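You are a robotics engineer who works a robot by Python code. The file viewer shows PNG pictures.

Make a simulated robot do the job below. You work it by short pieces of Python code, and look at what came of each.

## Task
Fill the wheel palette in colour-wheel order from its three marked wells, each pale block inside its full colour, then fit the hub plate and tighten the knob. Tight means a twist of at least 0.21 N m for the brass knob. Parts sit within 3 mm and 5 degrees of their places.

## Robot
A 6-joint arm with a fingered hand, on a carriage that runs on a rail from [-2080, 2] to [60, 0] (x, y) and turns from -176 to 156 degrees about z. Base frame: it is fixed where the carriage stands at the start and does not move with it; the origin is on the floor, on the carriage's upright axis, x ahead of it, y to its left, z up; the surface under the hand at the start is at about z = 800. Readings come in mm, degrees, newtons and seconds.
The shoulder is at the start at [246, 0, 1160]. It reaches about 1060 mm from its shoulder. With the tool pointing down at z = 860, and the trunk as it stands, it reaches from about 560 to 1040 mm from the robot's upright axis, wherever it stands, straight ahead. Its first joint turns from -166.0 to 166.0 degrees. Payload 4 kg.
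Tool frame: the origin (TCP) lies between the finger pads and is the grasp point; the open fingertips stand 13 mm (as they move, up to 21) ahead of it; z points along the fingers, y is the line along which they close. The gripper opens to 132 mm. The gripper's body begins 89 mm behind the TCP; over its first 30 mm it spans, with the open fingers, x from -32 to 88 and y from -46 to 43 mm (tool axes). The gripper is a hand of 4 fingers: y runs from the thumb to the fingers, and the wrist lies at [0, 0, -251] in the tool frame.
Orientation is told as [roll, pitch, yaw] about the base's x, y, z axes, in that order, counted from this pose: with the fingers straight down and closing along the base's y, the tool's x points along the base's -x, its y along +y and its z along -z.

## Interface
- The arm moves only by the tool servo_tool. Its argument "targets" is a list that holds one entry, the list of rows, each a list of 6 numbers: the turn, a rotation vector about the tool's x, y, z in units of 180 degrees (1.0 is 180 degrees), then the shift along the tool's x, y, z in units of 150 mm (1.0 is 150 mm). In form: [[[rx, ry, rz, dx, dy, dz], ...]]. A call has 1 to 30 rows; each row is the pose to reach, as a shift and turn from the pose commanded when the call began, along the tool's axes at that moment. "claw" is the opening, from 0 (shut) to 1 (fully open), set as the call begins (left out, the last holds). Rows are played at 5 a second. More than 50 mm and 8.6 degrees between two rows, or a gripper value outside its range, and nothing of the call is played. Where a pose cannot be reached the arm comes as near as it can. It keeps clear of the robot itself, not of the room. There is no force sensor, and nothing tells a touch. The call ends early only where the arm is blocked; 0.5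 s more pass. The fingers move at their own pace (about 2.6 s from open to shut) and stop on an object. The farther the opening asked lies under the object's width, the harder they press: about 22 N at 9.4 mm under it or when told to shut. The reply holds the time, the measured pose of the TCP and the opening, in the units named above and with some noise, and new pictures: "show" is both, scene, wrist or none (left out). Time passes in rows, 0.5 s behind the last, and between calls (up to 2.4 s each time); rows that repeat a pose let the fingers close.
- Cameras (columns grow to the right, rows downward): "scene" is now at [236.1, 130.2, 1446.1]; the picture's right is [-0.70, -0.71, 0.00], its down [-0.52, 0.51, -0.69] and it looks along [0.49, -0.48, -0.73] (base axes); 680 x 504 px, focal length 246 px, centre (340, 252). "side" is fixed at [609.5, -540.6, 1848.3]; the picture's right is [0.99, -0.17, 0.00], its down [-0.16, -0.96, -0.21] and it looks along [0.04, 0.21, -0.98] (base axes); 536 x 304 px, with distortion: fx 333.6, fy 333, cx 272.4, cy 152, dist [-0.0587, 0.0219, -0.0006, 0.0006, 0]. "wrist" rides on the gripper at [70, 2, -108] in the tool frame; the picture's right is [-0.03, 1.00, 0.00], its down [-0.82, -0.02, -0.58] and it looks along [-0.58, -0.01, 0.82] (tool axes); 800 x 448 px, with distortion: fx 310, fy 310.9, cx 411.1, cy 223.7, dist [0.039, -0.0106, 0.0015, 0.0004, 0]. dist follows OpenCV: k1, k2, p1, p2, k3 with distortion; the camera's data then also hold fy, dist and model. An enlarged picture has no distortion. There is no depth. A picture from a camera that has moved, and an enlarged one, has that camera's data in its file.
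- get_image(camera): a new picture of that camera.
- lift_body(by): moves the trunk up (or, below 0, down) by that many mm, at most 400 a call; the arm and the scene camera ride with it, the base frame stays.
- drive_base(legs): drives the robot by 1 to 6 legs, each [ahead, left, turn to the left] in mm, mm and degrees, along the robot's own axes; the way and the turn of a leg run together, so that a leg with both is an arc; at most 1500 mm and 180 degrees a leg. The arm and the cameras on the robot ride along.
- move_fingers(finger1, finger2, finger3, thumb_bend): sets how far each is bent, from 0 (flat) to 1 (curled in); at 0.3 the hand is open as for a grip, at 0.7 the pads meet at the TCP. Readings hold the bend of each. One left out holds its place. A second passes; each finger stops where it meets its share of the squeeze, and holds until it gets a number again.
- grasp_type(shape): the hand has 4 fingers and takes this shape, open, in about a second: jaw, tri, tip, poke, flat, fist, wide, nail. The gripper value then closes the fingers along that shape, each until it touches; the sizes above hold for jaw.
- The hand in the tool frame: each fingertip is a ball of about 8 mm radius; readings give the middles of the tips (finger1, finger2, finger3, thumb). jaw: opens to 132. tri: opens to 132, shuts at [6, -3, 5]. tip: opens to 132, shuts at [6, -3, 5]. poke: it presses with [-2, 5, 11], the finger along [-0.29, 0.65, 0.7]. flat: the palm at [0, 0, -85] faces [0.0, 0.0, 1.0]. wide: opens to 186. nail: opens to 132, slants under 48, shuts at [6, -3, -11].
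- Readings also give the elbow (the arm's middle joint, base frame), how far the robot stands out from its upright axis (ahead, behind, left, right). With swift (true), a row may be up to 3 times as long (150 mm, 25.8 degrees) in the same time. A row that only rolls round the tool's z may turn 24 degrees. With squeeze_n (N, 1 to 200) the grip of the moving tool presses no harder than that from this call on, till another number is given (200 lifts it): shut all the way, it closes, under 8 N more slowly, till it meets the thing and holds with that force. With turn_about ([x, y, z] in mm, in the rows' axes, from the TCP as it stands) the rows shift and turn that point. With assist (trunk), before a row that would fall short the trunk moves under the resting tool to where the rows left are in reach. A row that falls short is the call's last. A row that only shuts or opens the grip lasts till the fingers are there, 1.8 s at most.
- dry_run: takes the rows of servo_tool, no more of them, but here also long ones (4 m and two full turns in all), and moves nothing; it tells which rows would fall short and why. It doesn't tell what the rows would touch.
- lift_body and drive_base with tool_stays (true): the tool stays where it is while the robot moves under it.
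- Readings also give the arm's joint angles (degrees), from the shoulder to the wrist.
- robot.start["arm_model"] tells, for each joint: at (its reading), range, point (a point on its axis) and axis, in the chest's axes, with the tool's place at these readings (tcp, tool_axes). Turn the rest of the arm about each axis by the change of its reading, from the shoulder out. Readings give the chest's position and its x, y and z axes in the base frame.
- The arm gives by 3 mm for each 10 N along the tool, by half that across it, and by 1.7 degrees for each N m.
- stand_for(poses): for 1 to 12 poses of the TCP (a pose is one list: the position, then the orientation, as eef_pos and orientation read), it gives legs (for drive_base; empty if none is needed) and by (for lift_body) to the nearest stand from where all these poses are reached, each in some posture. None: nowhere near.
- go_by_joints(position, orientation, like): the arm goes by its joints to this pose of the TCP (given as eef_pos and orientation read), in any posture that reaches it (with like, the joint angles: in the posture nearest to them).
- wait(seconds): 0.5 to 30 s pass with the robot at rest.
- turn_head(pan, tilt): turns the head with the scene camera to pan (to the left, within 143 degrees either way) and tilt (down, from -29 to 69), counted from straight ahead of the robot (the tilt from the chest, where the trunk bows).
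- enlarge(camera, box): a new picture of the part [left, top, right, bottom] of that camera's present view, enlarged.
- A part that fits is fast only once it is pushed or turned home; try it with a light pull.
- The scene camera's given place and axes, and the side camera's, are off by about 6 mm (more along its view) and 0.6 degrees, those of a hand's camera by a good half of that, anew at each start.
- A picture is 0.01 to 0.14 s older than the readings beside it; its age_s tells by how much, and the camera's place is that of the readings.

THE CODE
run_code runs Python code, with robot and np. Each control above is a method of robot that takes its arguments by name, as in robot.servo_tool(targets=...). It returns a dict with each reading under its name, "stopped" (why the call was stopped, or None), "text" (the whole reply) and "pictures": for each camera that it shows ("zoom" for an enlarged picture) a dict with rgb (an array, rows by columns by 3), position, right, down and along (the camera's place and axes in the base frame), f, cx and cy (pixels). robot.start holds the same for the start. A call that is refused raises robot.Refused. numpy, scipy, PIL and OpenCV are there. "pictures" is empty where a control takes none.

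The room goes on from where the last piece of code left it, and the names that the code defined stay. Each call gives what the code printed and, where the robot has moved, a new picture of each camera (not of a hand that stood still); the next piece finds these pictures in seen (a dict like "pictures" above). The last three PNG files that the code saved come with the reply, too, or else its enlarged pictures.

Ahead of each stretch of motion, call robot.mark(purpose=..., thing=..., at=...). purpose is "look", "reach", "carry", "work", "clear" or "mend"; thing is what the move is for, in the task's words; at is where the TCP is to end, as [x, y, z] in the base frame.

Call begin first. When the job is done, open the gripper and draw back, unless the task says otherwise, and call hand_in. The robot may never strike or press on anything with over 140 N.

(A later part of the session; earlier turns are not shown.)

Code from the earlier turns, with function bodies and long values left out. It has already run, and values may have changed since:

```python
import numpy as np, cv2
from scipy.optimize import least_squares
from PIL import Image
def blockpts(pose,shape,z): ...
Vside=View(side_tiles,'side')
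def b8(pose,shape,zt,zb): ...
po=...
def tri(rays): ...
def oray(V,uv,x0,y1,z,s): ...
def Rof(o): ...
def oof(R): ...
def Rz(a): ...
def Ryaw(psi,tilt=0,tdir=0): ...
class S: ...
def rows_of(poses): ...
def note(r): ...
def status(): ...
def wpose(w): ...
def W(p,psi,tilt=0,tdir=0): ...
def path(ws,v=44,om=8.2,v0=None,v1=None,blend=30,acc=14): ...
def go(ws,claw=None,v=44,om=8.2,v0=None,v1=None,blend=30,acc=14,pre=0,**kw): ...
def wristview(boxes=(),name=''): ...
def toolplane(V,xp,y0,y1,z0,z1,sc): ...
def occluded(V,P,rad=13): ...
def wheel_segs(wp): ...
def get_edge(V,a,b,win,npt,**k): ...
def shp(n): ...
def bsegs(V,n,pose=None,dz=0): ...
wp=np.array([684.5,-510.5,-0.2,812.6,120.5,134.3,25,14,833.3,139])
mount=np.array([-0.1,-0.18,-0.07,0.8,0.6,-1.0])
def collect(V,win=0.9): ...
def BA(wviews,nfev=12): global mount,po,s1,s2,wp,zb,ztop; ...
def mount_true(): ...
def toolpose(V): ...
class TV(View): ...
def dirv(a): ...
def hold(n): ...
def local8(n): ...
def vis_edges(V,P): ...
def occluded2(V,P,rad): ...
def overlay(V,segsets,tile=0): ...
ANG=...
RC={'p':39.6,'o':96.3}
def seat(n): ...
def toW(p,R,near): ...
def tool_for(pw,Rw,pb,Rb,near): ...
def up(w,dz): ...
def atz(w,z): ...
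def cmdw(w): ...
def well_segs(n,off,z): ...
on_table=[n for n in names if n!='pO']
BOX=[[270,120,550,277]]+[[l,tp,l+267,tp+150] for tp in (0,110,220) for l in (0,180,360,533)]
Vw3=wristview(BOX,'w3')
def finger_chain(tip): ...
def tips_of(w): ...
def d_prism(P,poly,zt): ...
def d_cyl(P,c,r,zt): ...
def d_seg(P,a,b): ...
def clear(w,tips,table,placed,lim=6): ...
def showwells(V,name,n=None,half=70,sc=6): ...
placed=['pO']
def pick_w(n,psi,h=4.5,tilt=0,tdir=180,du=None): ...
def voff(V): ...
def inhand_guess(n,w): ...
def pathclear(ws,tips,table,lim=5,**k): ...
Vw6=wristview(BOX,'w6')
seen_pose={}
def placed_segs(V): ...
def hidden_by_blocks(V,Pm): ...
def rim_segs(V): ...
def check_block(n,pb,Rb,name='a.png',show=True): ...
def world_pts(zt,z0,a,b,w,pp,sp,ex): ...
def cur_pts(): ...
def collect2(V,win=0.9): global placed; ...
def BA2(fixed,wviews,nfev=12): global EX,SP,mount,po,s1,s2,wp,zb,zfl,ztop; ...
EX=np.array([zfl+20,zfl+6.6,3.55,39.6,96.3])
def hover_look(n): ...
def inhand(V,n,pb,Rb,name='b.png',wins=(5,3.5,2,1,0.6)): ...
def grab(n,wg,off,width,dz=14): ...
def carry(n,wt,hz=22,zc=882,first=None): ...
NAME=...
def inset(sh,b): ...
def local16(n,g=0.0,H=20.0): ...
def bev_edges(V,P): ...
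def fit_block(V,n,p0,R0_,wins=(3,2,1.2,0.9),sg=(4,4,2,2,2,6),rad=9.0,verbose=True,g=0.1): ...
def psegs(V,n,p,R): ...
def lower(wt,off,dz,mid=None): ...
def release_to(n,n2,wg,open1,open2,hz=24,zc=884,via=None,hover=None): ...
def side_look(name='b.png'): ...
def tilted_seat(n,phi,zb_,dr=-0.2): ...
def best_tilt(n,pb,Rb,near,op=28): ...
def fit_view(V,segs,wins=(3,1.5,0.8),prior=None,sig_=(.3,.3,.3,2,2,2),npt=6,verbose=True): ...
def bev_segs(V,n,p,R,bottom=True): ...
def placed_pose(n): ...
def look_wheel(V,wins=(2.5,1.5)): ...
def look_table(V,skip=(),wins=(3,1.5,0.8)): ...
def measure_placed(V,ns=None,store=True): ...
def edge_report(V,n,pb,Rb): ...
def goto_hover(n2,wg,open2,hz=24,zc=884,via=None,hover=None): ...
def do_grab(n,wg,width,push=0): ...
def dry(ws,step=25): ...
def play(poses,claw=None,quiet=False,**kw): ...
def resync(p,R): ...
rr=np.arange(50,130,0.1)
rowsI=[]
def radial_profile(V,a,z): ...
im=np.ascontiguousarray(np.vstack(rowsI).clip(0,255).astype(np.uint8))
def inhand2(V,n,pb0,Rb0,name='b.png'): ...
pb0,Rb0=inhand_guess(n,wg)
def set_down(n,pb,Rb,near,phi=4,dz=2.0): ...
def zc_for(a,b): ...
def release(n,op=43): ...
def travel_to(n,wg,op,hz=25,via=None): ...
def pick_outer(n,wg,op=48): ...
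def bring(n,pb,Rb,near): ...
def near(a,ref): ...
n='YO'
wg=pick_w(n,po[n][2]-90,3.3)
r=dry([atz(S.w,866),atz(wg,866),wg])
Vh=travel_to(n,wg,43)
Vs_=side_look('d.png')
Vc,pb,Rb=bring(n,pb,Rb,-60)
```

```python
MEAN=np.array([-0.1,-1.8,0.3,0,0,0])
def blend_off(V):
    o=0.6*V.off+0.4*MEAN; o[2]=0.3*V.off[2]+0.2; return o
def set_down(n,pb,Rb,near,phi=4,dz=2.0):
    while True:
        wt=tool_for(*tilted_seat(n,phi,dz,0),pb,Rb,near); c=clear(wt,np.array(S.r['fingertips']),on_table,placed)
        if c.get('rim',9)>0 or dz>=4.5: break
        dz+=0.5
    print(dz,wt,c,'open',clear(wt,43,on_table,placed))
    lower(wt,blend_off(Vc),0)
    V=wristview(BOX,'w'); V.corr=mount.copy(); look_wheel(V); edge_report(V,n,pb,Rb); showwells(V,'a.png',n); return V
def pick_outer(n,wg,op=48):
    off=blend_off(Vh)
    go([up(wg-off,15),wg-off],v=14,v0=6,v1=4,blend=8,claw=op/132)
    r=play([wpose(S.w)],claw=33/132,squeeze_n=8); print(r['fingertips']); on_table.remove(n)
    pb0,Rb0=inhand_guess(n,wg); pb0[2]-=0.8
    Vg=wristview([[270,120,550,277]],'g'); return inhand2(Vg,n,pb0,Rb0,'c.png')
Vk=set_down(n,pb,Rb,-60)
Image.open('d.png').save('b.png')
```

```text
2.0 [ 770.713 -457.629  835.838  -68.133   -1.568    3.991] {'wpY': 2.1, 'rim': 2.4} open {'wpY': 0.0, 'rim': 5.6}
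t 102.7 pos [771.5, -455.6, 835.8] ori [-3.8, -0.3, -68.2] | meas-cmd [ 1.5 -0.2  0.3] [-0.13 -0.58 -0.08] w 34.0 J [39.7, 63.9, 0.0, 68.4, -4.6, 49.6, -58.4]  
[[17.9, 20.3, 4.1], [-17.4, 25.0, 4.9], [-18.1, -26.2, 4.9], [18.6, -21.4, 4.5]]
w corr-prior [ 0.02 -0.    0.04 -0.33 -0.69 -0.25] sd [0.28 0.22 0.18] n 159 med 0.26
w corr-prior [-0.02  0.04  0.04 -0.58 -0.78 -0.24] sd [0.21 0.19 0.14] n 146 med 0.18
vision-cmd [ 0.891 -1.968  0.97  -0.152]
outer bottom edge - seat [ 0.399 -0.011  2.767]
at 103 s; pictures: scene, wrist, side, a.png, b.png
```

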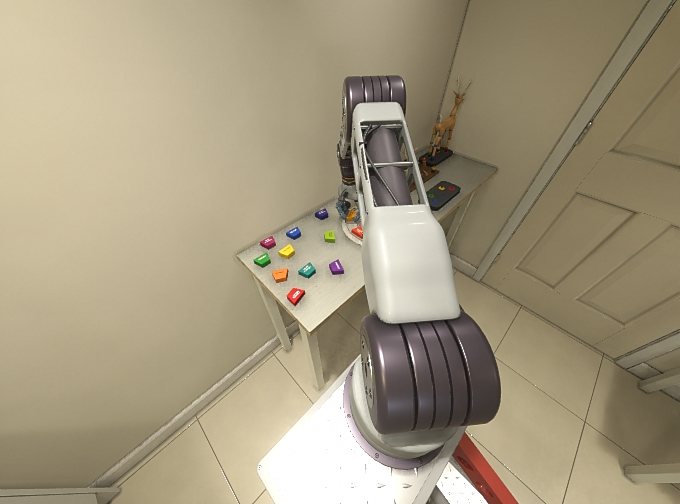

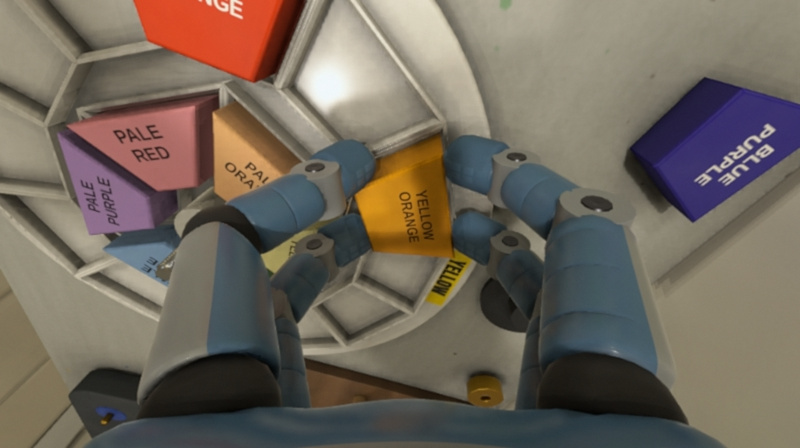

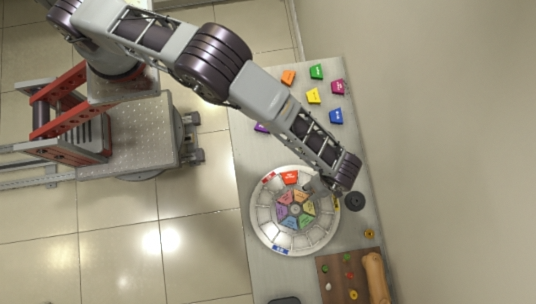

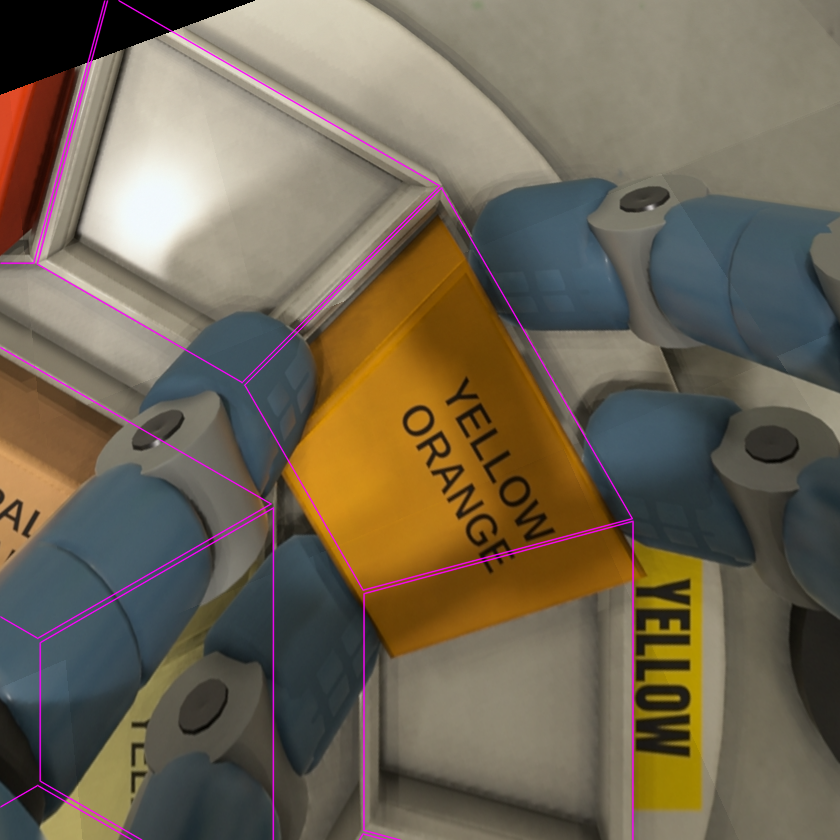

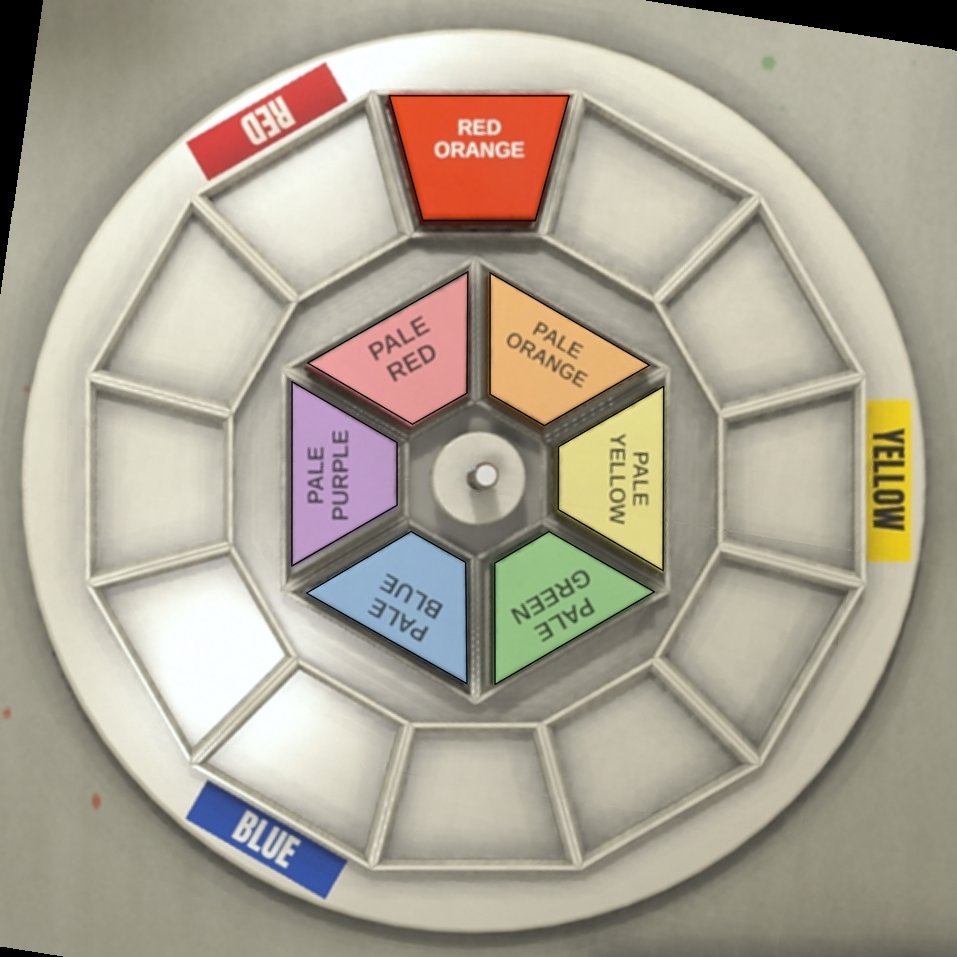

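```python
from scipy.ndimage import binary_fill_holes, label as cclabel
def measure_placed(V,ns=None,store=True):
    out=[]
    for n in (placed if ns is None else ns):
        q,R=seat(n); sc=5; h=40; im=V.ortho(q[0]-h,q[0]+h,q[1]-h,q[1]+h,q[2],sc).astype(float)
        X,Y=np.meshgrid(q[0]-h+np.arange(im.shape[1])/sc,q[1]+h-np.arange(im.shape[0])/sc); P=np.c_[X.ravel(),Y.ravel(),np.full(X.size,-1e3)]
        poly=blockpts((q[0],q[1],ANG[n]+wp[2]),shp(n),0)[:,:2]; d=d_prism(P,poly,0).reshape(X.shape)
        col=np.median(im[(d<-2.5)&(d>-5)],0); m=(np.linalg.norm(im-col,axis=2)<max(26,0.15*np.linalg.norm(col)))&(d<3.5); m=binary_fill_holes(m|(d<-4))
        lb,_=cclabel(m); m=lb==lb[int(h*sc),int(h*sc)]
        cs,_=cv2.findContours(m.astype(np.uint8),cv2.RETR_EXTERNAL,cv2.CHAIN_APPROX_NONE); c=max(cs,key=len)[:,0]
        C=np.c_[q[0]-h+c[:,0]/sc,q[1]+h-c[:,1]/sc,np.full(len(c),-1e3)]
        f=lambda x: d_prism(C,blockpts((q[0]+x[0],q[1]+x[1],ANG[n]+wp[2]+x[2]),shp(n),0)[:,:2],0)-x[3]
        s=least_squares(f,np.array([.01,.01,.01,0]),loss='cauchy',f_scale=0.3,diff_step=None); x=s.x; dd=R[:2,:2].T@x[:2]
        if store: seen_pose[n]=np.r_[q[:2]+x[:2],ANG[n]+wp[2]+x[2]]
        out.append('%s r%.1f s%.1f t%.1f g%.1f'%(n,dd[0],dd[1],x[2],x[3]))
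    print(' | '.join(out))
measure_placed(Vs_)
release('YO')
n='P'; wg=pick_w(n,po[n][2]+90,3.3)
Vh=travel_to(n,wg,43)
Vs_=side_look('d.png'); measure_placed(Vs_,['YO','pY','pO'])
pb,Rb=pick_outer(n,wg)
Vc,pb,Rb=bring(n,pb,Rb,-90)
```

```text
pO r-0.3 s0.5 t-0.1 g-0.5 | pG r0.1 s1.0 t0.1 g-0.5 | pP r0.7 s-1.4 t0.1 g-0.6 | pY r-0.2 s0.3 t-0.3 g-0.5 | pB r-0.4 s-0.4 t0.8 g-0.5 | pR r-0.1 s-0.1 t-0.7 g-0.5 | RO r0.9 s0.0 t0.0 g-0.6
path {'wpY': 4.2}
t 106.3 pos [630.6, -233.2, 846.3] ori [-0.3, -0.1, -23.7] | meas-cmd [ 1.6 -2.7  0.6] [-0.31  0.03 -0.28] w 43.5 J [31.1, 41.6, 0.0, 123.2, -0.8, 15.1, -96.7]  
h corr-prior [ 0.02 -0.02  0.03 -0.17  0.52  0.55] sd [0.25 0.26 0.21] n 106 med 0.21
vision-cmd [ 0.087 -2.38   0.752 -0.139]
YO r0.6 s-0.2 t-0.1 g-0.5 | pY r-0.2 s0.2 t-0.2 g-0.5 | pO r-0.3 s0.5 t-0.1 g-0.5
t 107.5 pos [631.4, -231.4, 821.4] ori [-0.3, -0.1, -23.7] | meas-cmd [ 2.2 -1.5  0.7] [-0.31  0.03 -0.37] w 48.7 J [30.9, 45.1, 0.0, 122.4, -0.9, 12.5, -96.3]  
t 108.6 pos [631.1, -231.2, 821.5] ori [-0.3, -0.1, -23.7] | meas-cmd [ 1.9 -1.3  0.8] [-0.31  0.03 -0.37] w 36.3 J [30.9, 45.1, 0.0, 122.4, -0.9, 12.4, -96.3]  
[[18.3, 23.7, 3.9], [-17.6, 24.1, 4.9], [-18.6, -25.1, 5.5], [17.3, -25.8, 4.9]]
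P fit d [ 1.82 -0.08  0.05 -0.05 -0.83 -0.35] sd [0.14 0.1  0.24 0.45 0.36 0.34] inl 41 / 73
in hand [ 1.825 -0.079  0.949]
[ 585.394 -513.528  835.564  -90.349    0.826   -3.948]
{}
t 111.6 pos [587.4, -512.3, 855.9] ori [3.9, 0.7, -90.5] | meas-cmd [ 2.2 -0.4 -0.3] [-0.15  0.04 -0.18] w 36.3 J [58.0, 51.8, 0.0, 92.8, 6.7, 34.0, -63.0]  
[[18.3, 23.7, 3.9], [-17.6, 24.1, 4.9], [-17.5, -24.1, 5.1], [17.3, -25.8, 4.9]]
w corr-prior [ 0.    0.01 -0.03  0.01 -0.42  0.01] sd [0.33 0.29 0.32] n 125 med 0.08
w corr-prior [-0.05  0.09  0.01  0.07 -0.61  0.33] sd [0.21 0.25 0.18] n 144 med 0.14
vision-cmd [ 0.209 -1.648  0.059 -0.093]
P fit d [-0.26 -0.14  0.19 -0.39  0.44 -0.52] sd [0.13 0.08 0.22 0.44 0.34 0.32] inl 58 / 70
in hand [ 1.565 -0.215  1.135]
at 112 s; pictures: scene, wrist, side, c.png, a.png, b.png
```

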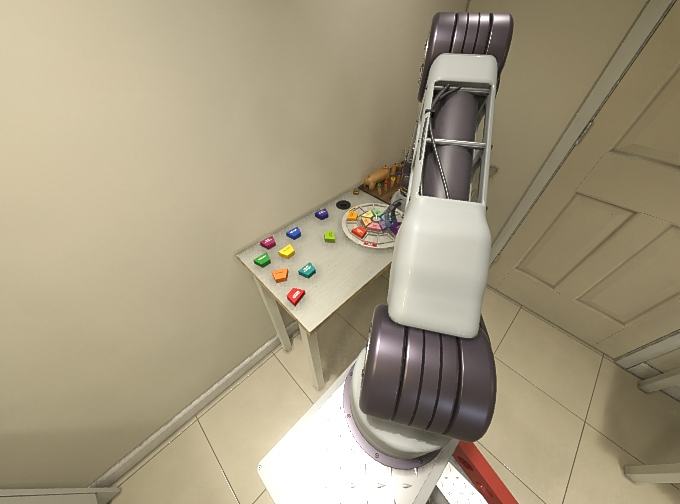

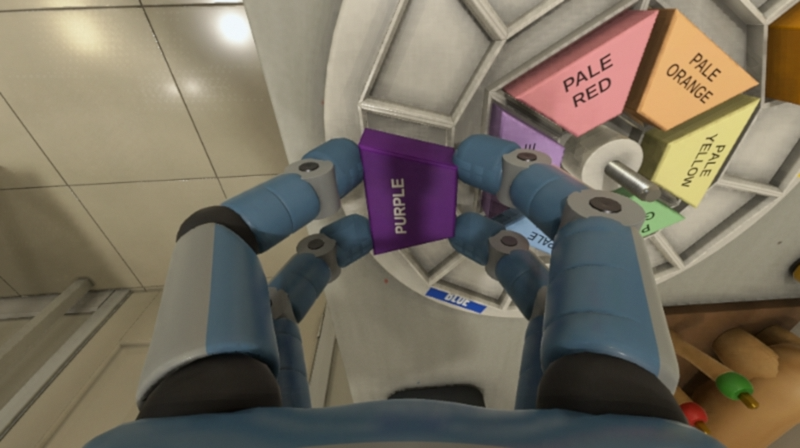

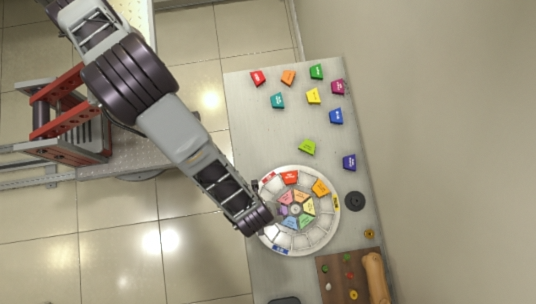

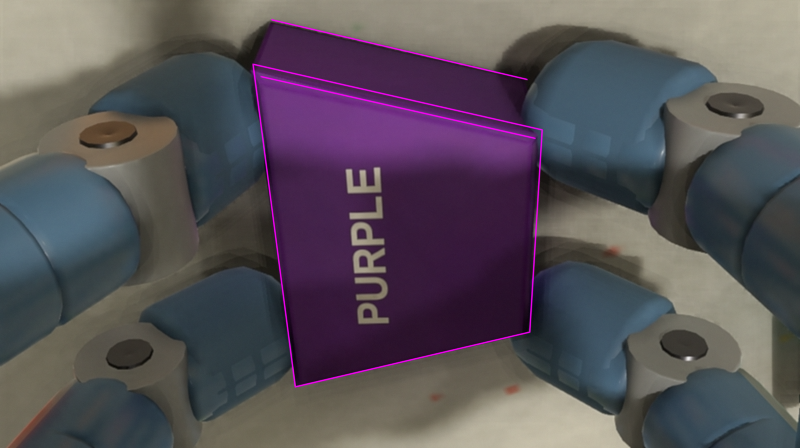

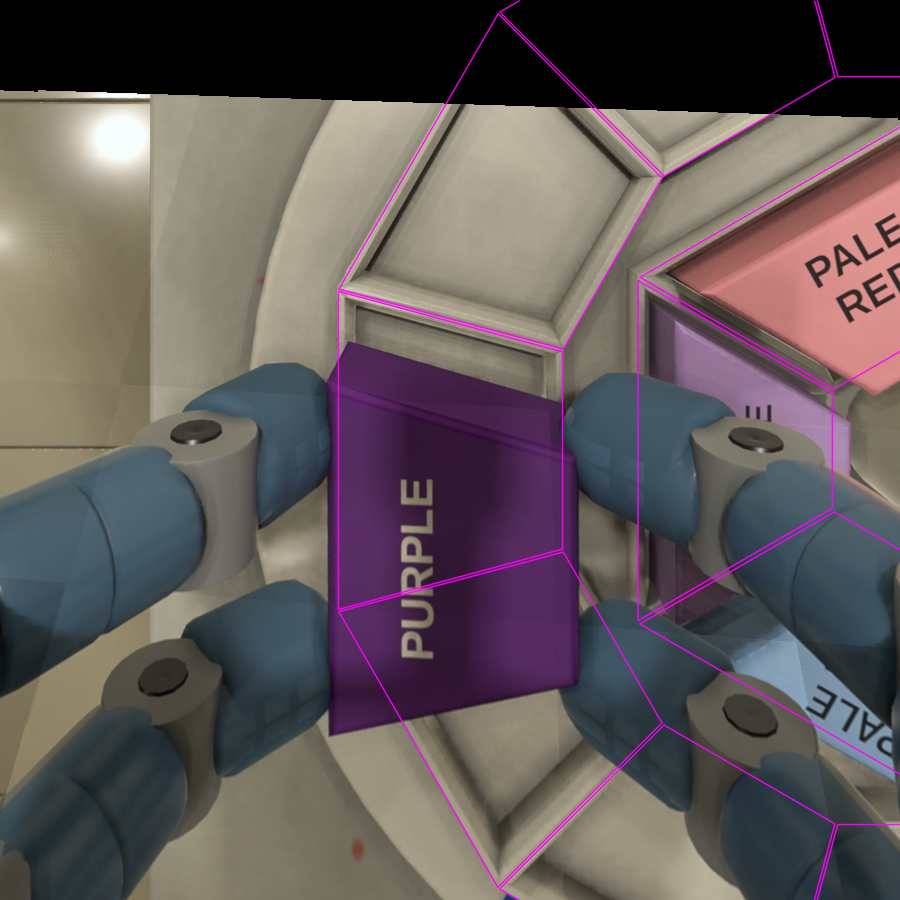

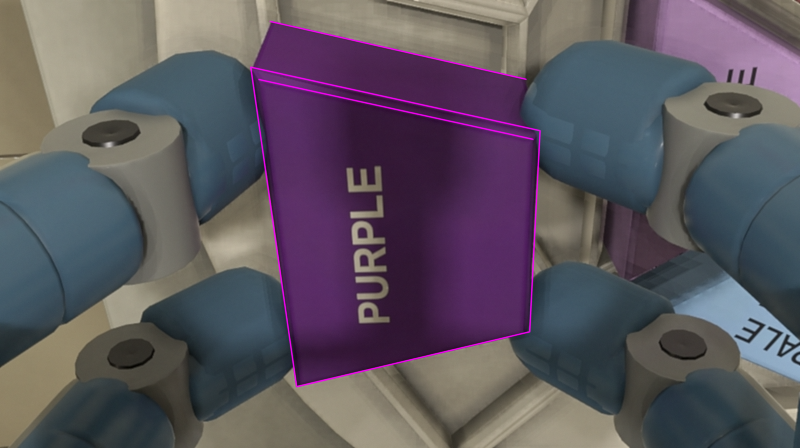

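```python
def edge_report(V,n,pb,Rb):
    pv,Rv=toolpose(V); pw,Rw=seat(n); D=shp(n)[2]
    e=pv+Rv@(pb+Rb@[D/2,0,-20]); V.edge_=Rw.T@(e-pw)-[D/2,0,-20]; print('outer bottom edge - seat',V.edge_)
def cycle(n2,d,nearpick,nearplace):
    global n,pb,Rb,Vk,Vh,Vs_,Vc,wg
    Vk=set_down(n,pb,Rb,S.w[3]); e=Vk.edge_
    assert abs(e[0])<1.6 and abs(e[1])<1.6 and e[2]<5.5, e
    release(n); last=n
    n=n2; wg=pick_w(n,near(po[n][2]+d,nearpick),3.3)
    Vh=travel_to(n,wg,43)
    Vs_=side_look('d.png'); measure_placed(Vs_)
    pb,Rb=pick_outer(n,wg)
    Vc,pb,Rb=bring(n,pb,Rb,nearplace)
    Image.open('d.png').save('d.png')
cycle('Y',-90,-86,-90)
```

```text
2.0 [ 585.511 -513.265  835.773  -90.886    0.385   -3.55 ] {'rim': 1.7} open {'wpP': 1.7, 'rim': 5.7}
t 112.6 pos [587.0, -513.1, 835.7] ori [3.6, 0.4, -90.8] | meas-cmd [ 1.6 -1.5  0.1] [-0.04 -0.05  0.02] w 36.3 J [57.7, 53.9, 0.0, 92.4, 6.1, 32.2, -61.9]  
[[18.3, 23.7, 3.9], [-17.6, 24.1, 4.9], [-17.0, -24.1, 4.2], [17.3, -25.8, 4.9]]
w corr-prior [-0.02  0.01 -0.04 -0.85  0.02 -0.92] sd [0.34 0.27 0.32] n 120 med 0.09
w corr-prior [-0.02 -0.   -0.06 -0.58 -0.01 -0.73] sd [0.21 0.23 0.18] n 130 med 0.11
vision-cmd [ 0.52  -1.705  0.851 -0.035]
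outer bottom edge - seat [-0.471  0.057  2.601]
path {}
t 117.5 pos [806.7, -159.2, 845.6] ori [0.2, -0.1, -86.0] | meas-cmd [ 1.6 -1.6 -0.1] [-0.09 -0.21 -0.13] w 43.8 J [15.9, 50.6, 0.0, 98.2, -0.1, 31.0, -19.7]  
h corr-prior [-0.    0.02 -0.01  0.11 -0.21  0.4 ] sd [0.24 0.2  0.16] n 138 med 0.14
vision-cmd [ 1.022 -2.657 -0.241 -0.198]
pO r-0.3 s0.6 t-0.1 g-0.5 | pG r0.0 s1.0 t0.1 g-0.5 | pP r0.6 s-1.5 t0.2 g-0.6 | pY r-0.2 s0.3 t-0.2 g-0.5 | pB r-0.4 s-0.4 t0.7 g-0.5 | pR r-0.1 s-0.1 t-0.7 g-0.5 | RO r0.9 s0.1 t0.0 g-0.6 | YO r0.6 s-0.2 t-0.1 g-0.5 | P r0.5 s0.0 t0.1 g-0.8
t 118.7 pos [806.1, -158.0, 819.6] ori [0.2, -0.1, -86.0] | meas-cmd [ 1.4 -1.1 -1.4] [-0.09 -0.21 -0.25] w 49.3 J [15.8, 53.3, 0.0, 97.6, -0.1, 28.9, -19.6]  
t 119.9 pos [805.9, -158.0, 819.4] ori [0.2, -0.1, -86.0] | meas-cmd [ 1.2 -1.1 -1.6] [-0.09 -0.21 -0.25] w 37.5 J [15.8, 53.3, 0.0, 97.6, -0.1, 28.9, -19.6]  
[[18.1, 23.8, 4.2], [-18.2, 23.5, 3.3], [-17.2, -24.6, 4.3], [19.7, -24.8, 4.4]]
Y fit d [ 0.19 -0.86 -0.14 -0.2  -0.35 -1.13] sd [0.15 0.07 0.25 0.44 0.35 0.28] inl 53 / 72
in hand [ 0.192 -0.862  0.757]
[ 783.584 -511.986  835.33   -91.163    0.351    4.2  ]
{}
t 123.0 pos [783.2, -513.2, 855.5] ori [-4.2, 0.3, -91.2] | meas-cmd [-0.2 -2.8 -0.4] [ 0.03 -0.01 -0.03] w 37.2 J [42.8, 70.4, 0.0, 50.3, -2.8, 62.6, -40.4]  
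[[18.1, 23.8, 4.2], [-18.1, 23.8, 5.5], [-17.2, -24.6, 4.3], [19.7, -24.8, 4.4]]
w corr-prior [-0.01  0.01 -0.01  0.56  0.21 -0.17] sd [0.27 0.28 0.39] n 156 med 0.15
w corr-prior [-0.02  0.05 -0.01  0.61  0.28 -0.46] sd [0.21 0.23 0.18] n 154 med 0.12
vision-cmd [-0.55  -3.319  0.591  0.108]
Y fit d [-0.02  0.15  0.35  0.3  -0.    1.17] sd [0.14 0.07 0.24 0.44 0.38 0.31] inl 51 / 69
in hand [ 0.173 -0.71   1.108]
at 123 s; pictures: scene, wrist, side, a.png, b.png, d.png
```

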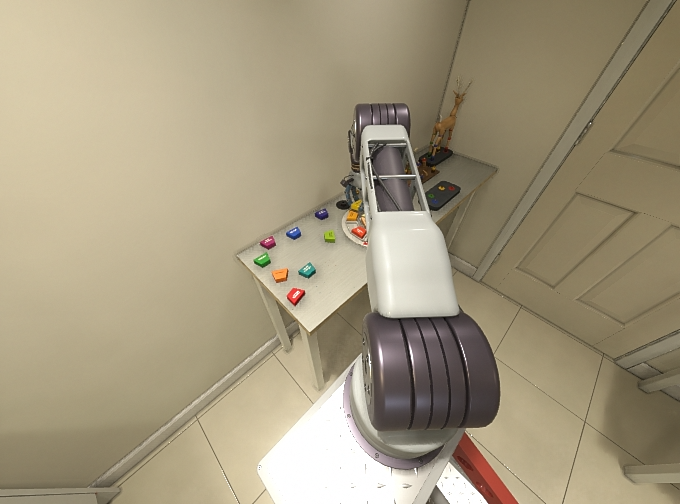

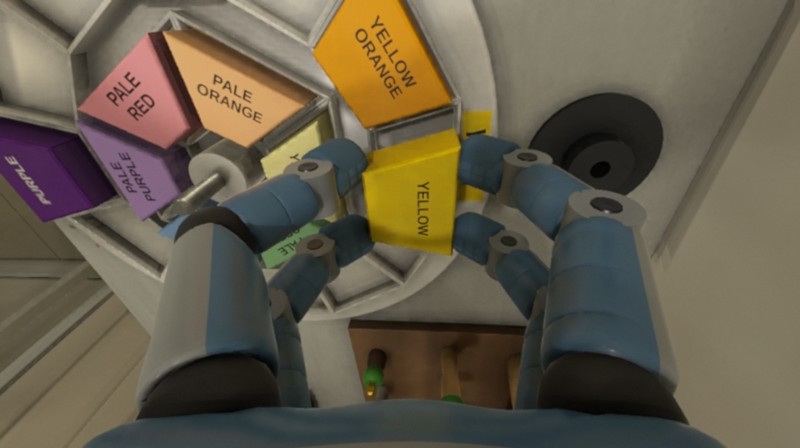

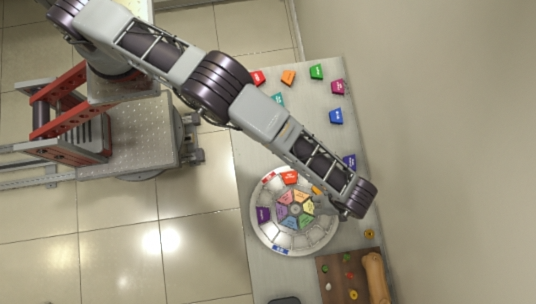

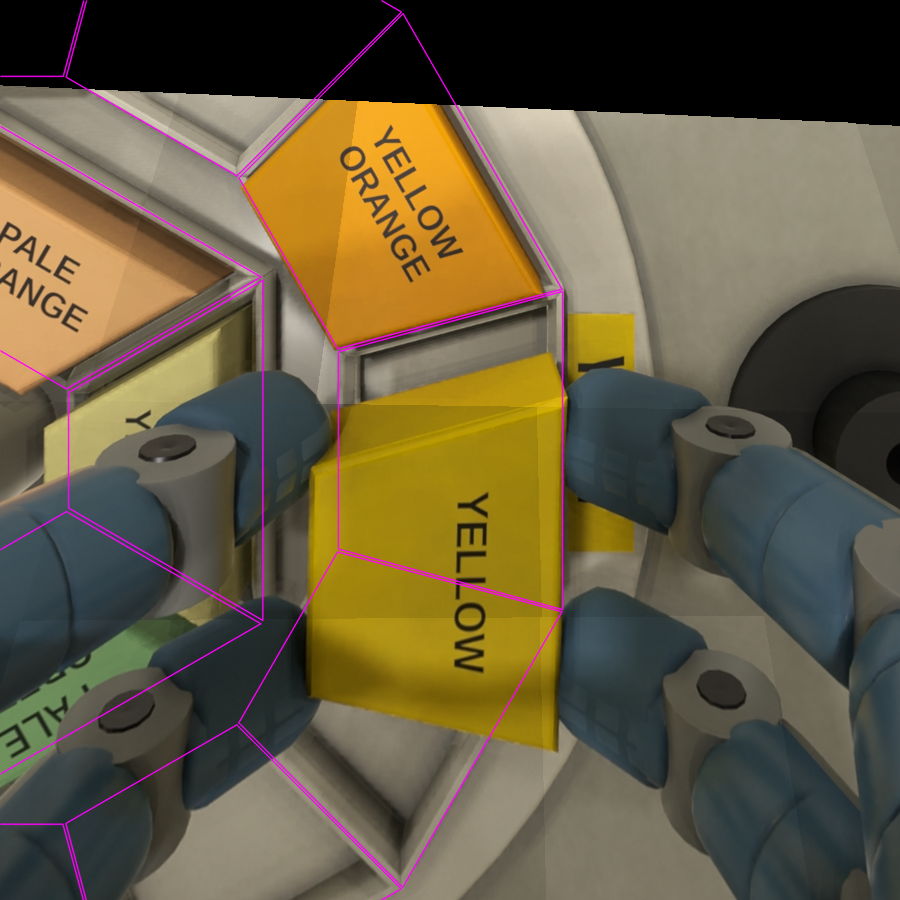

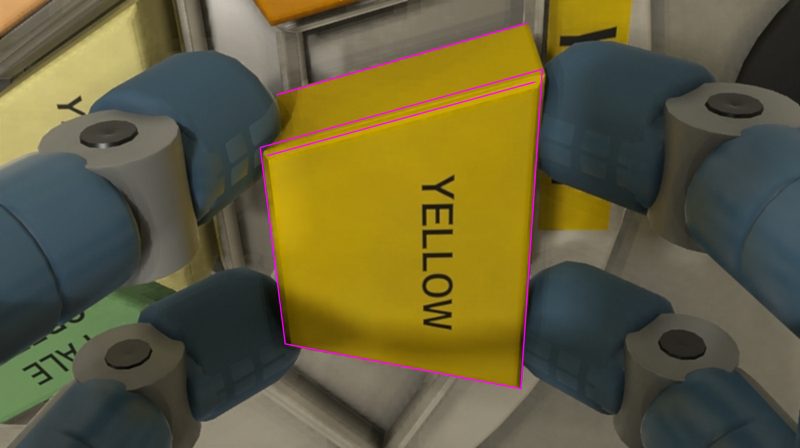

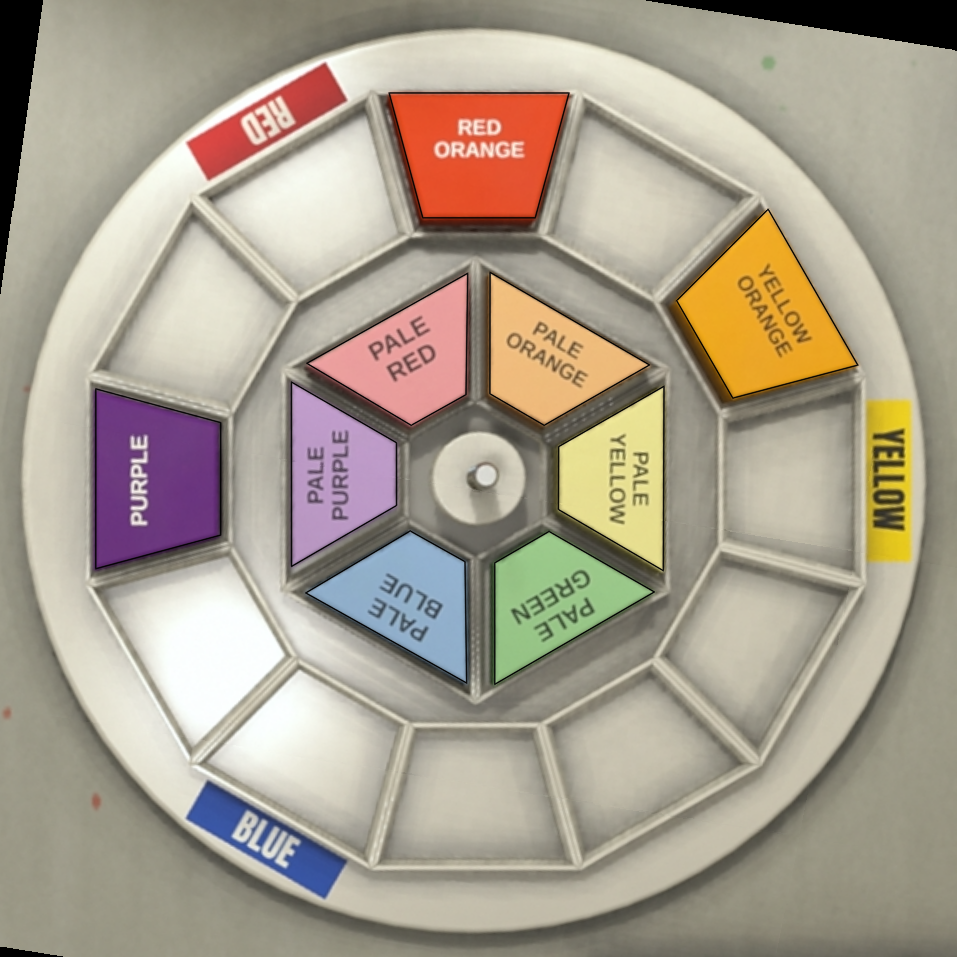

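```python
cycle('O',-90,-119,-30)
```

```text
2.0 [ 783.457 -511.952  835.695  -89.995    0.35     3.899] {'wYO': -2.5, 'rim': 1.4} open {'wpY': 2.7, 'wYO': 1.5}
t 124.2 pos [784.5, -510.5, 836.1] ori [-4.1, 0.3, -90.3] | meas-cmd [ 0.7 -1.3  0.8] [-0.04  0.2  -0.23] w 37.0 J [42.6, 72.2, 0.0, 49.7, -2.9, 61.4, -40.9]  
[[18.1, 23.8, 4.2], [-17.5, 23.9, 4.5], [-18.4, -25.7, 4.7], [17.3, -26.3, 4.8]]
w corr-prior [ 0.01  0.02  0.02 -0.31  0.09  0.15] sd [0.3  0.25 0.4 ] n 154 med 0.17
w corr-prior [-0.03 -0.03  0.02 -0.02  0.14 -0.18] sd [0.21 0.21 0.18] n 162 med 0.18
vision-cmd [ 0.013 -2.543  0.713 -0.18 ]
outer bottom edge - seat [0.304 0.023 2.276]
path {}
t 128.7 pos [735.0, -77.8, 846.1] ori [0.0, -0.1, -119.4] | meas-cmd [ 0.4 -2.   0.4] [-0.09  0.05  0.01] w 43.5 J [8.9, 44.3, 0.0, 114.9, -0.4, 20.8, 20.8]  
h corr-prior [ 0.02  0.05 -0.01  0.95 -0.62 -0.15] sd [0.24 0.25 0.21] n 106 med 0.2
vision-cmd [ 0.739 -2.058  0.964  0.16 ]
pO r-0.3 s0.6 t-0.1 g-0.5 | pG r0.0 s1.0 t0.0 g-0.5 | pP r0.6 s-1.5 t0.2 g-0.6 | pY r-0.3 s0.3 t-0.3 g-0.5 | pB r-0.4 s-0.4 t0.7 g-0.5 | pR r-0.1 s-0.1 t-0.6 g-0.5 | RO r0.9 s0.1 t0.0 g-0.6 | YO r0.6 s1.3 t-0.1 g-0.5 | P r0.6 s0.1 t0.1 g-0.8 | Y r0.4 s0.9 t-0.2 g-0.5
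t 129.8 pos [735.9, -77.4, 820.9] ori [0.0, -0.1, -119.4] | meas-cmd [ 1.5 -1.9  0.3] [-0.09  0.05  0.11] w 47.8 J [9.0, 47.4, 0.0, 114.2, -0.3, 18.3, 20.7]  
t 131.1 pos [735.8, -77.4, 820.8] ori [0.1, -0.1, -119.2] | meas-cmd [ 1.4 -1.9  0.2] [-0.14 -0.04  0.31] w 35.6 J [8.9, 47.4, 0.0, 114.2, -0.4, 18.3, 20.7]  
[[18.0, 24.0, 5.5], [-18.2, 23.5, 5.4], [-18.1, -25.1, 6.1], [17.9, -25.0, 4.4]]
O fit d [ 1.28 -1.22 -0.2   0.14  0.13  1.47] sd [0.15 0.08 0.26 0.43 0.34 0.32] inl 47 / 74
in hand [ 1.275 -1.215  0.696]
[ 735.11  -425.829  835.253  -28.551   -3.404    1.815]
{}
t 134.7 pos [735.5, -426.9, 855.8] ori [-4.0, -0.1, -28.8] | meas-cmd [ 0.6 -2.7 -0.1] [-0.16  0.01 -0.25] w 35.7 J [39.5, 55.3, 0.0, 84.3, -6.1, 39.7, -96.0]  
[[17.4, 24.9, 4.8], [-18.0, 24.1, 4.6], [-18.2, -26.3, 4.6], [19.1, -24.9, 5.6]]
w corr-prior [ 0.01 -0.   -0.06 -0.21  0.79 -0.69] sd [0.24 0.21 0.14] n 233 med 0.13
w corr-prior [ 0.    0.04 -0.05 -0.39  0.8  -0.67] sd [0.19 0.19 0.11] n 184 med 0.13
vision-cmd [ 0.29  -2.551  1.145 -0.233]
O fit d [ 0.18  0.22  0.3   0.16 -0.04  0.5 ] sd [0.12 0.06 0.22 0.42 0.33 0.23] inl 63 / 75
in hand [ 1.456 -0.999  0.996]
at 135 s; pictures: scene, wrist, side, a.png, b.png, d.png
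```

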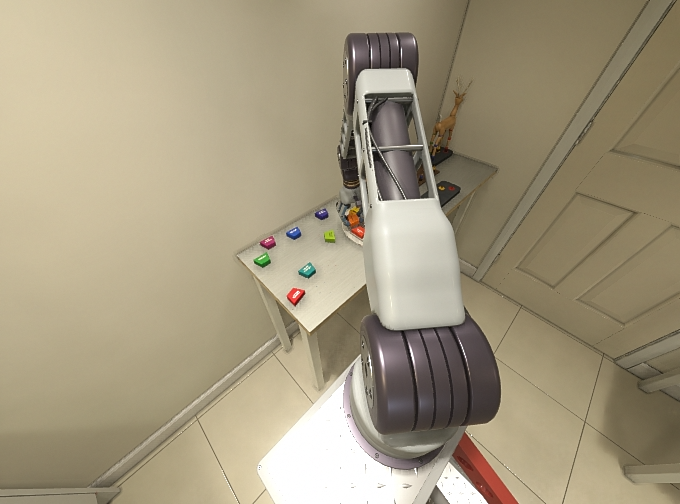

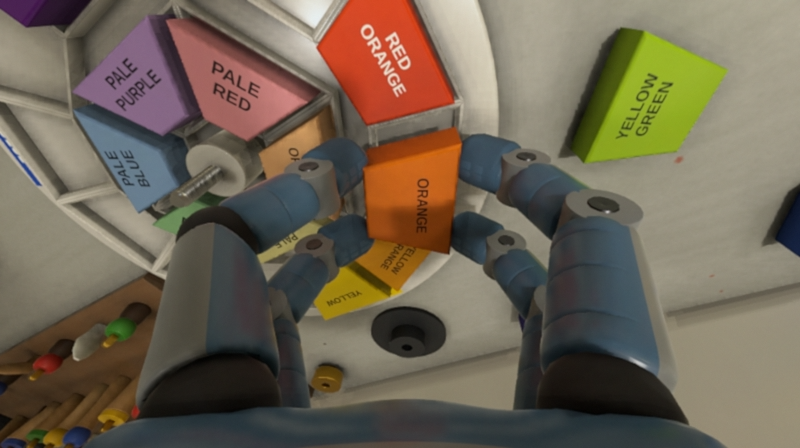

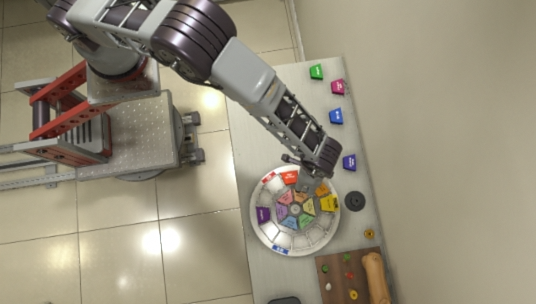

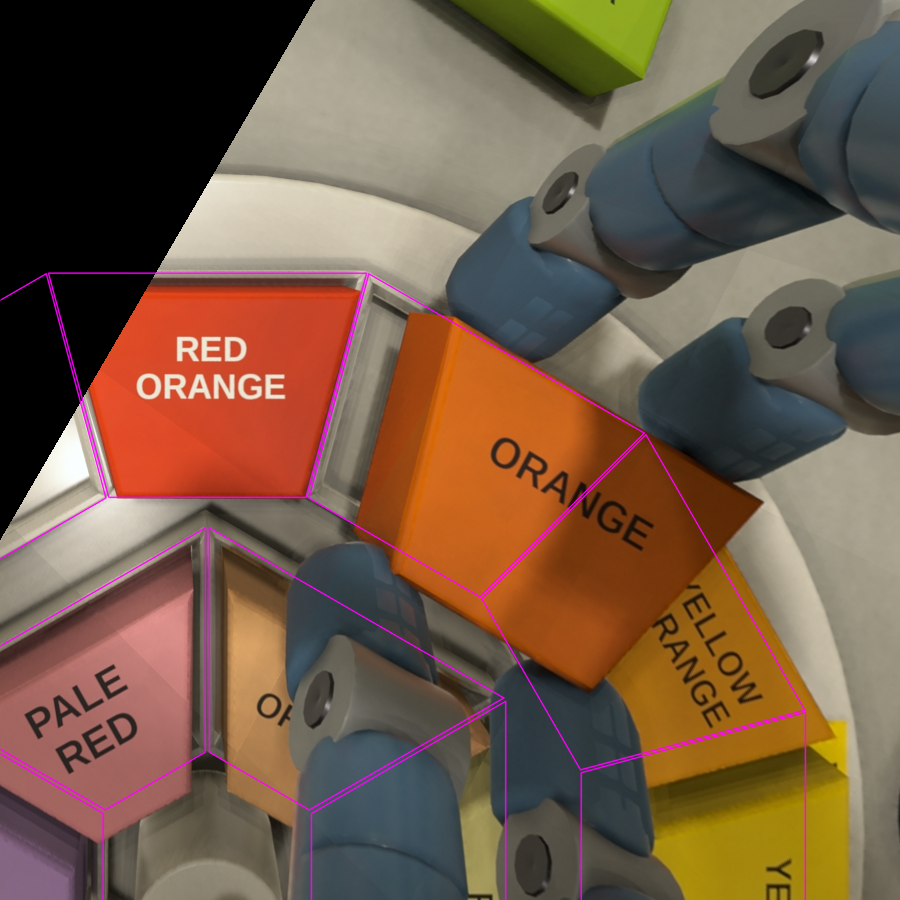

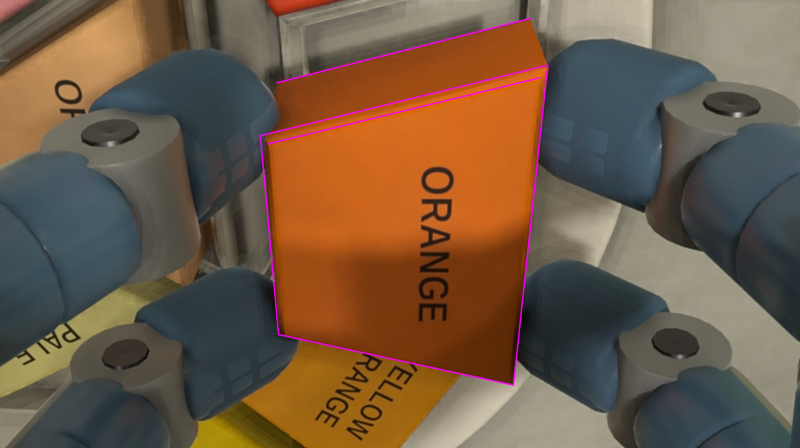

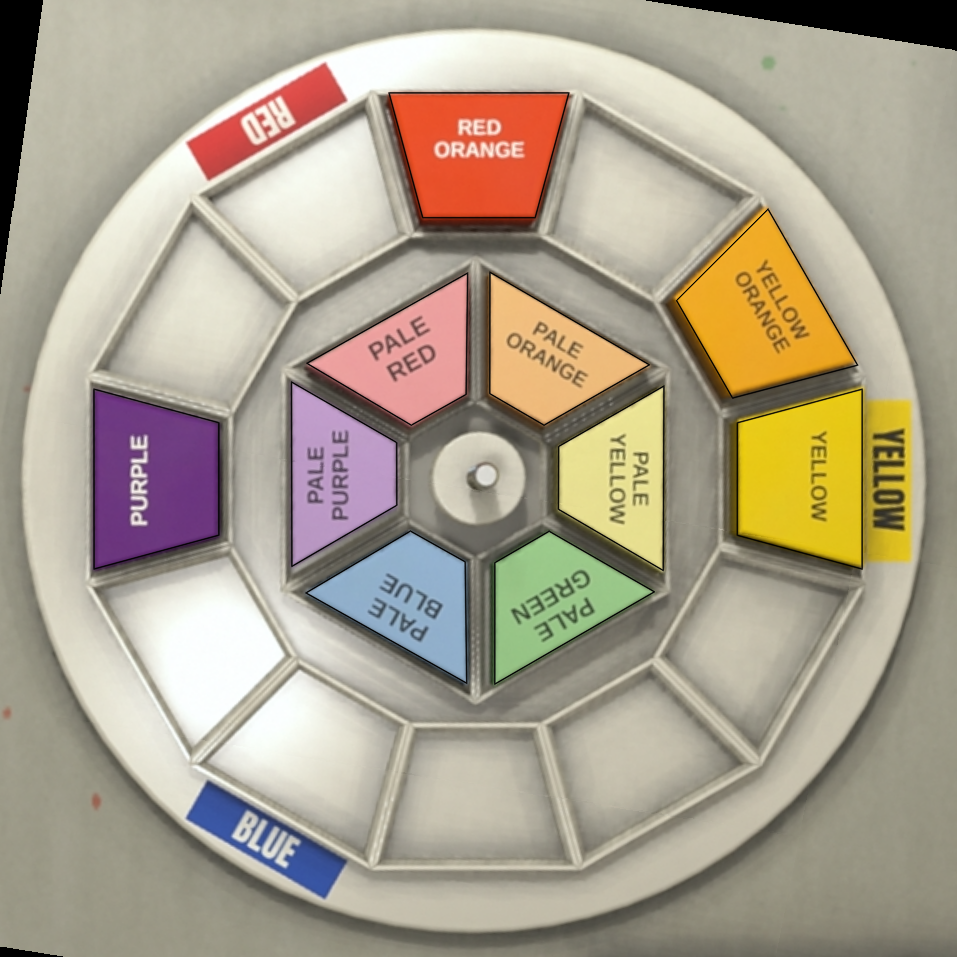

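```python
def set_down(n,pb,Rb,near,phi=2.0,dz=2.8):
    while True:
        wt=tool_for(*tilted_seat(n,phi,dz,-0.3),pb,Rb,near); c=clear(wt,np.array(S.r['fingertips']),on_table,placed)
        if c.get('rim',9)>0 or dz>=4.5: break
        dz+=0.5
    print(dz,wt,c,'open',clear(wt,43,on_table,placed))
    lower(wt,blend_off(Vc),0)
    V=wristview(BOX,'w'); V.corr=mount.copy(); look_wheel(V); edge_report(V,n,pb,Rb); showwells(V,'a.png',n); return V
def bring(n,pb,Rb,near):
    wt=tool_for(*tilted_seat(n,2,2.8,-0.3),pb,Rb,near); print(wt)
    V=carry(n,wt,hz=21,zc=zc_for(S.w,wt))
    pb,Rb=inhand2(V,n,pb,Rb); return V,pb,Rb
MEAN=np.array([0.1,-2.0,0.3,0,0,0]); bias=np.array([0.3,-2.1,0.4])
cycle('R',90,-75,-150)
```

```text
2.8 [ 734.64  -426.996  835.782  -28.056   -1.506    0.776] {'wpO': 5.0, 'wRO': 0.3, 'wYO': -2.8, 'rim': 2.9} open {'wpO': 2.1, 'wRO': 3.8, 'wYO': -0.3, 'rim': 4.4}
t 136.0 pos [734.1, -427.7, 836.5] ori [-1.9, 0.1, -28.1] | meas-cmd [-0.3 -3.   1.3] [-0.13  0.2  -0.18] w 36.5 J [40.4, 57.4, 0.0, 83.4, -3.0, 38.9, -100.0]  
[[18.1, 23.9, 4.5], [-18.0, 22.5, 4.2], [-17.7, -26.2, 3.9], [19.1, -24.9, 5.6]]
w corr-prior [-0.02 -0.06  0.01 -1.48 -0.92 -0.87] sd [0.24 0.19 0.14] n 226 med 0.14
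w corr-prior [-0.03 -0.05  0.   -1.53 -0.94 -0.83] sd [0.19 0.17 0.11] n 181 med 0.16
vision-cmd [-0.219 -2.658  1.655 -0.101]
outer bottom edge - seat [-0.861  0.259  3.867]
path {'wYO': 3.9}
t 140.3 pos [639.6, -63.1, 844.5] ori [-0.2, -0.3, -74.9] | meas-cmd [ 2.2 -1.9 -1.2] [-0.34  0.11 -0.04] w 43.2 J [8.9, 39.5, 0.0, 131.5, -1.9, 9.1, -22.2]  
h corr-prior [-0.02  0.03 -0.03 -0.85 -0.07 -0.52] sd [0.25 0.27 0.31] n 91 med 0.18
vision-cmd [ 1.827 -2.496 -0.415  0.094]
pO r-0.4 s0.6 t-0.1 g-0.5 | pG r0.0 s1.0 t0.1 g-0.5 | pP r0.6 s-1.5 t0.1 g-0.6 | pY r-0.3 s0.3 t-0.3 g-0.5 | pB r-0.4 s-0.4 t0.8 g-0.5 | pR r-0.1 s-0.1 t-0.6 g-0.5 | RO r0.9 s0.1 t0.0 g-0.7 | YO r0.6 s1.1 t-0.1 g-0.5 | P r0.5 s0.0 t0.0 g-0.8 | Y r0.4 s0.9 t-0.2 g-0.5 | O r-0.2 s0.3 t-0.8 g-0.6
t 141.4 pos [637.4, -61.9, 820.7] ori [-0.2, -0.3, -74.9] | meas-cmd [ 0.8 -0.9 -0.4] [-0.34  0.11  0.02] w 48.3 J [8.9, 43.0, 0.0, 131.0, -2.5, 6.1, -21.5]  
t 142.9 pos [637.6, -62.0, 820.8] ori [-0.1, -0.3, -74.9] | meas-cmd [ 1.  -1.  -0.3] [-0.32  0.02  0.02] w 36.3 J [8.9, 43.0, 0.0, 131.0, -2.5, 6.1, -21.5]  
[[17.9, 24.5, 5.1], [-17.6, 23.6, 3.9], [-18.3, -25.1, 3.6], [17.4, -24.9, 4.3]]
R fit d [ 0.29 -0.6  -0.14 -0.2  -0.71  1.76] sd [0.15 0.08 0.25 0.45 0.34 0.35] inl 51 / 71
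in hand [ 0.293 -0.604  0.757]
[ 635.311 -427.83   835.588 -148.255   -1.195   -1.51 ]
{}
t 146.2 pos [635.9, -427.9, 856.1] ori [2.0, 0.7, -148.4] | meas-cmd [ 0.9 -2.2 -0.1] [-0.14 -0.14 -0.16] w 36.0 J [47.8, 48.5, 0.0, 100.9, 0.7, 28.6, 10.0]  
[[17.9, 24.5, 5.1], [-18.1, 23.7, 5.2], [-18.3, -25.1, 3.6], [17.4, -24.9, 4.3]]
w corr-prior [ 0.01  0.01 -0.05 -0.69  0.16  0.16] sd [0.26 0.26 0.27] n 157 med 0.09
w corr-prior [-0.01  0.05 -0.04 -0.69  0.08  0.35] sd [0.19 0.23 0.19] n 139 med 0.09
vision-cmd [ 0.211 -3.155  0.27  -0.072]
R fit d [-0.08  0.2   0.46 -0.23 -0.44 -1.01] sd [0.12 0.06 0.21 0.42 0.32 0.26] inl 65 / 71
in hand [ 0.217 -0.404  1.218]
at 146 s; pictures: scene, wrist, side, a.png, b.png, d.png
```

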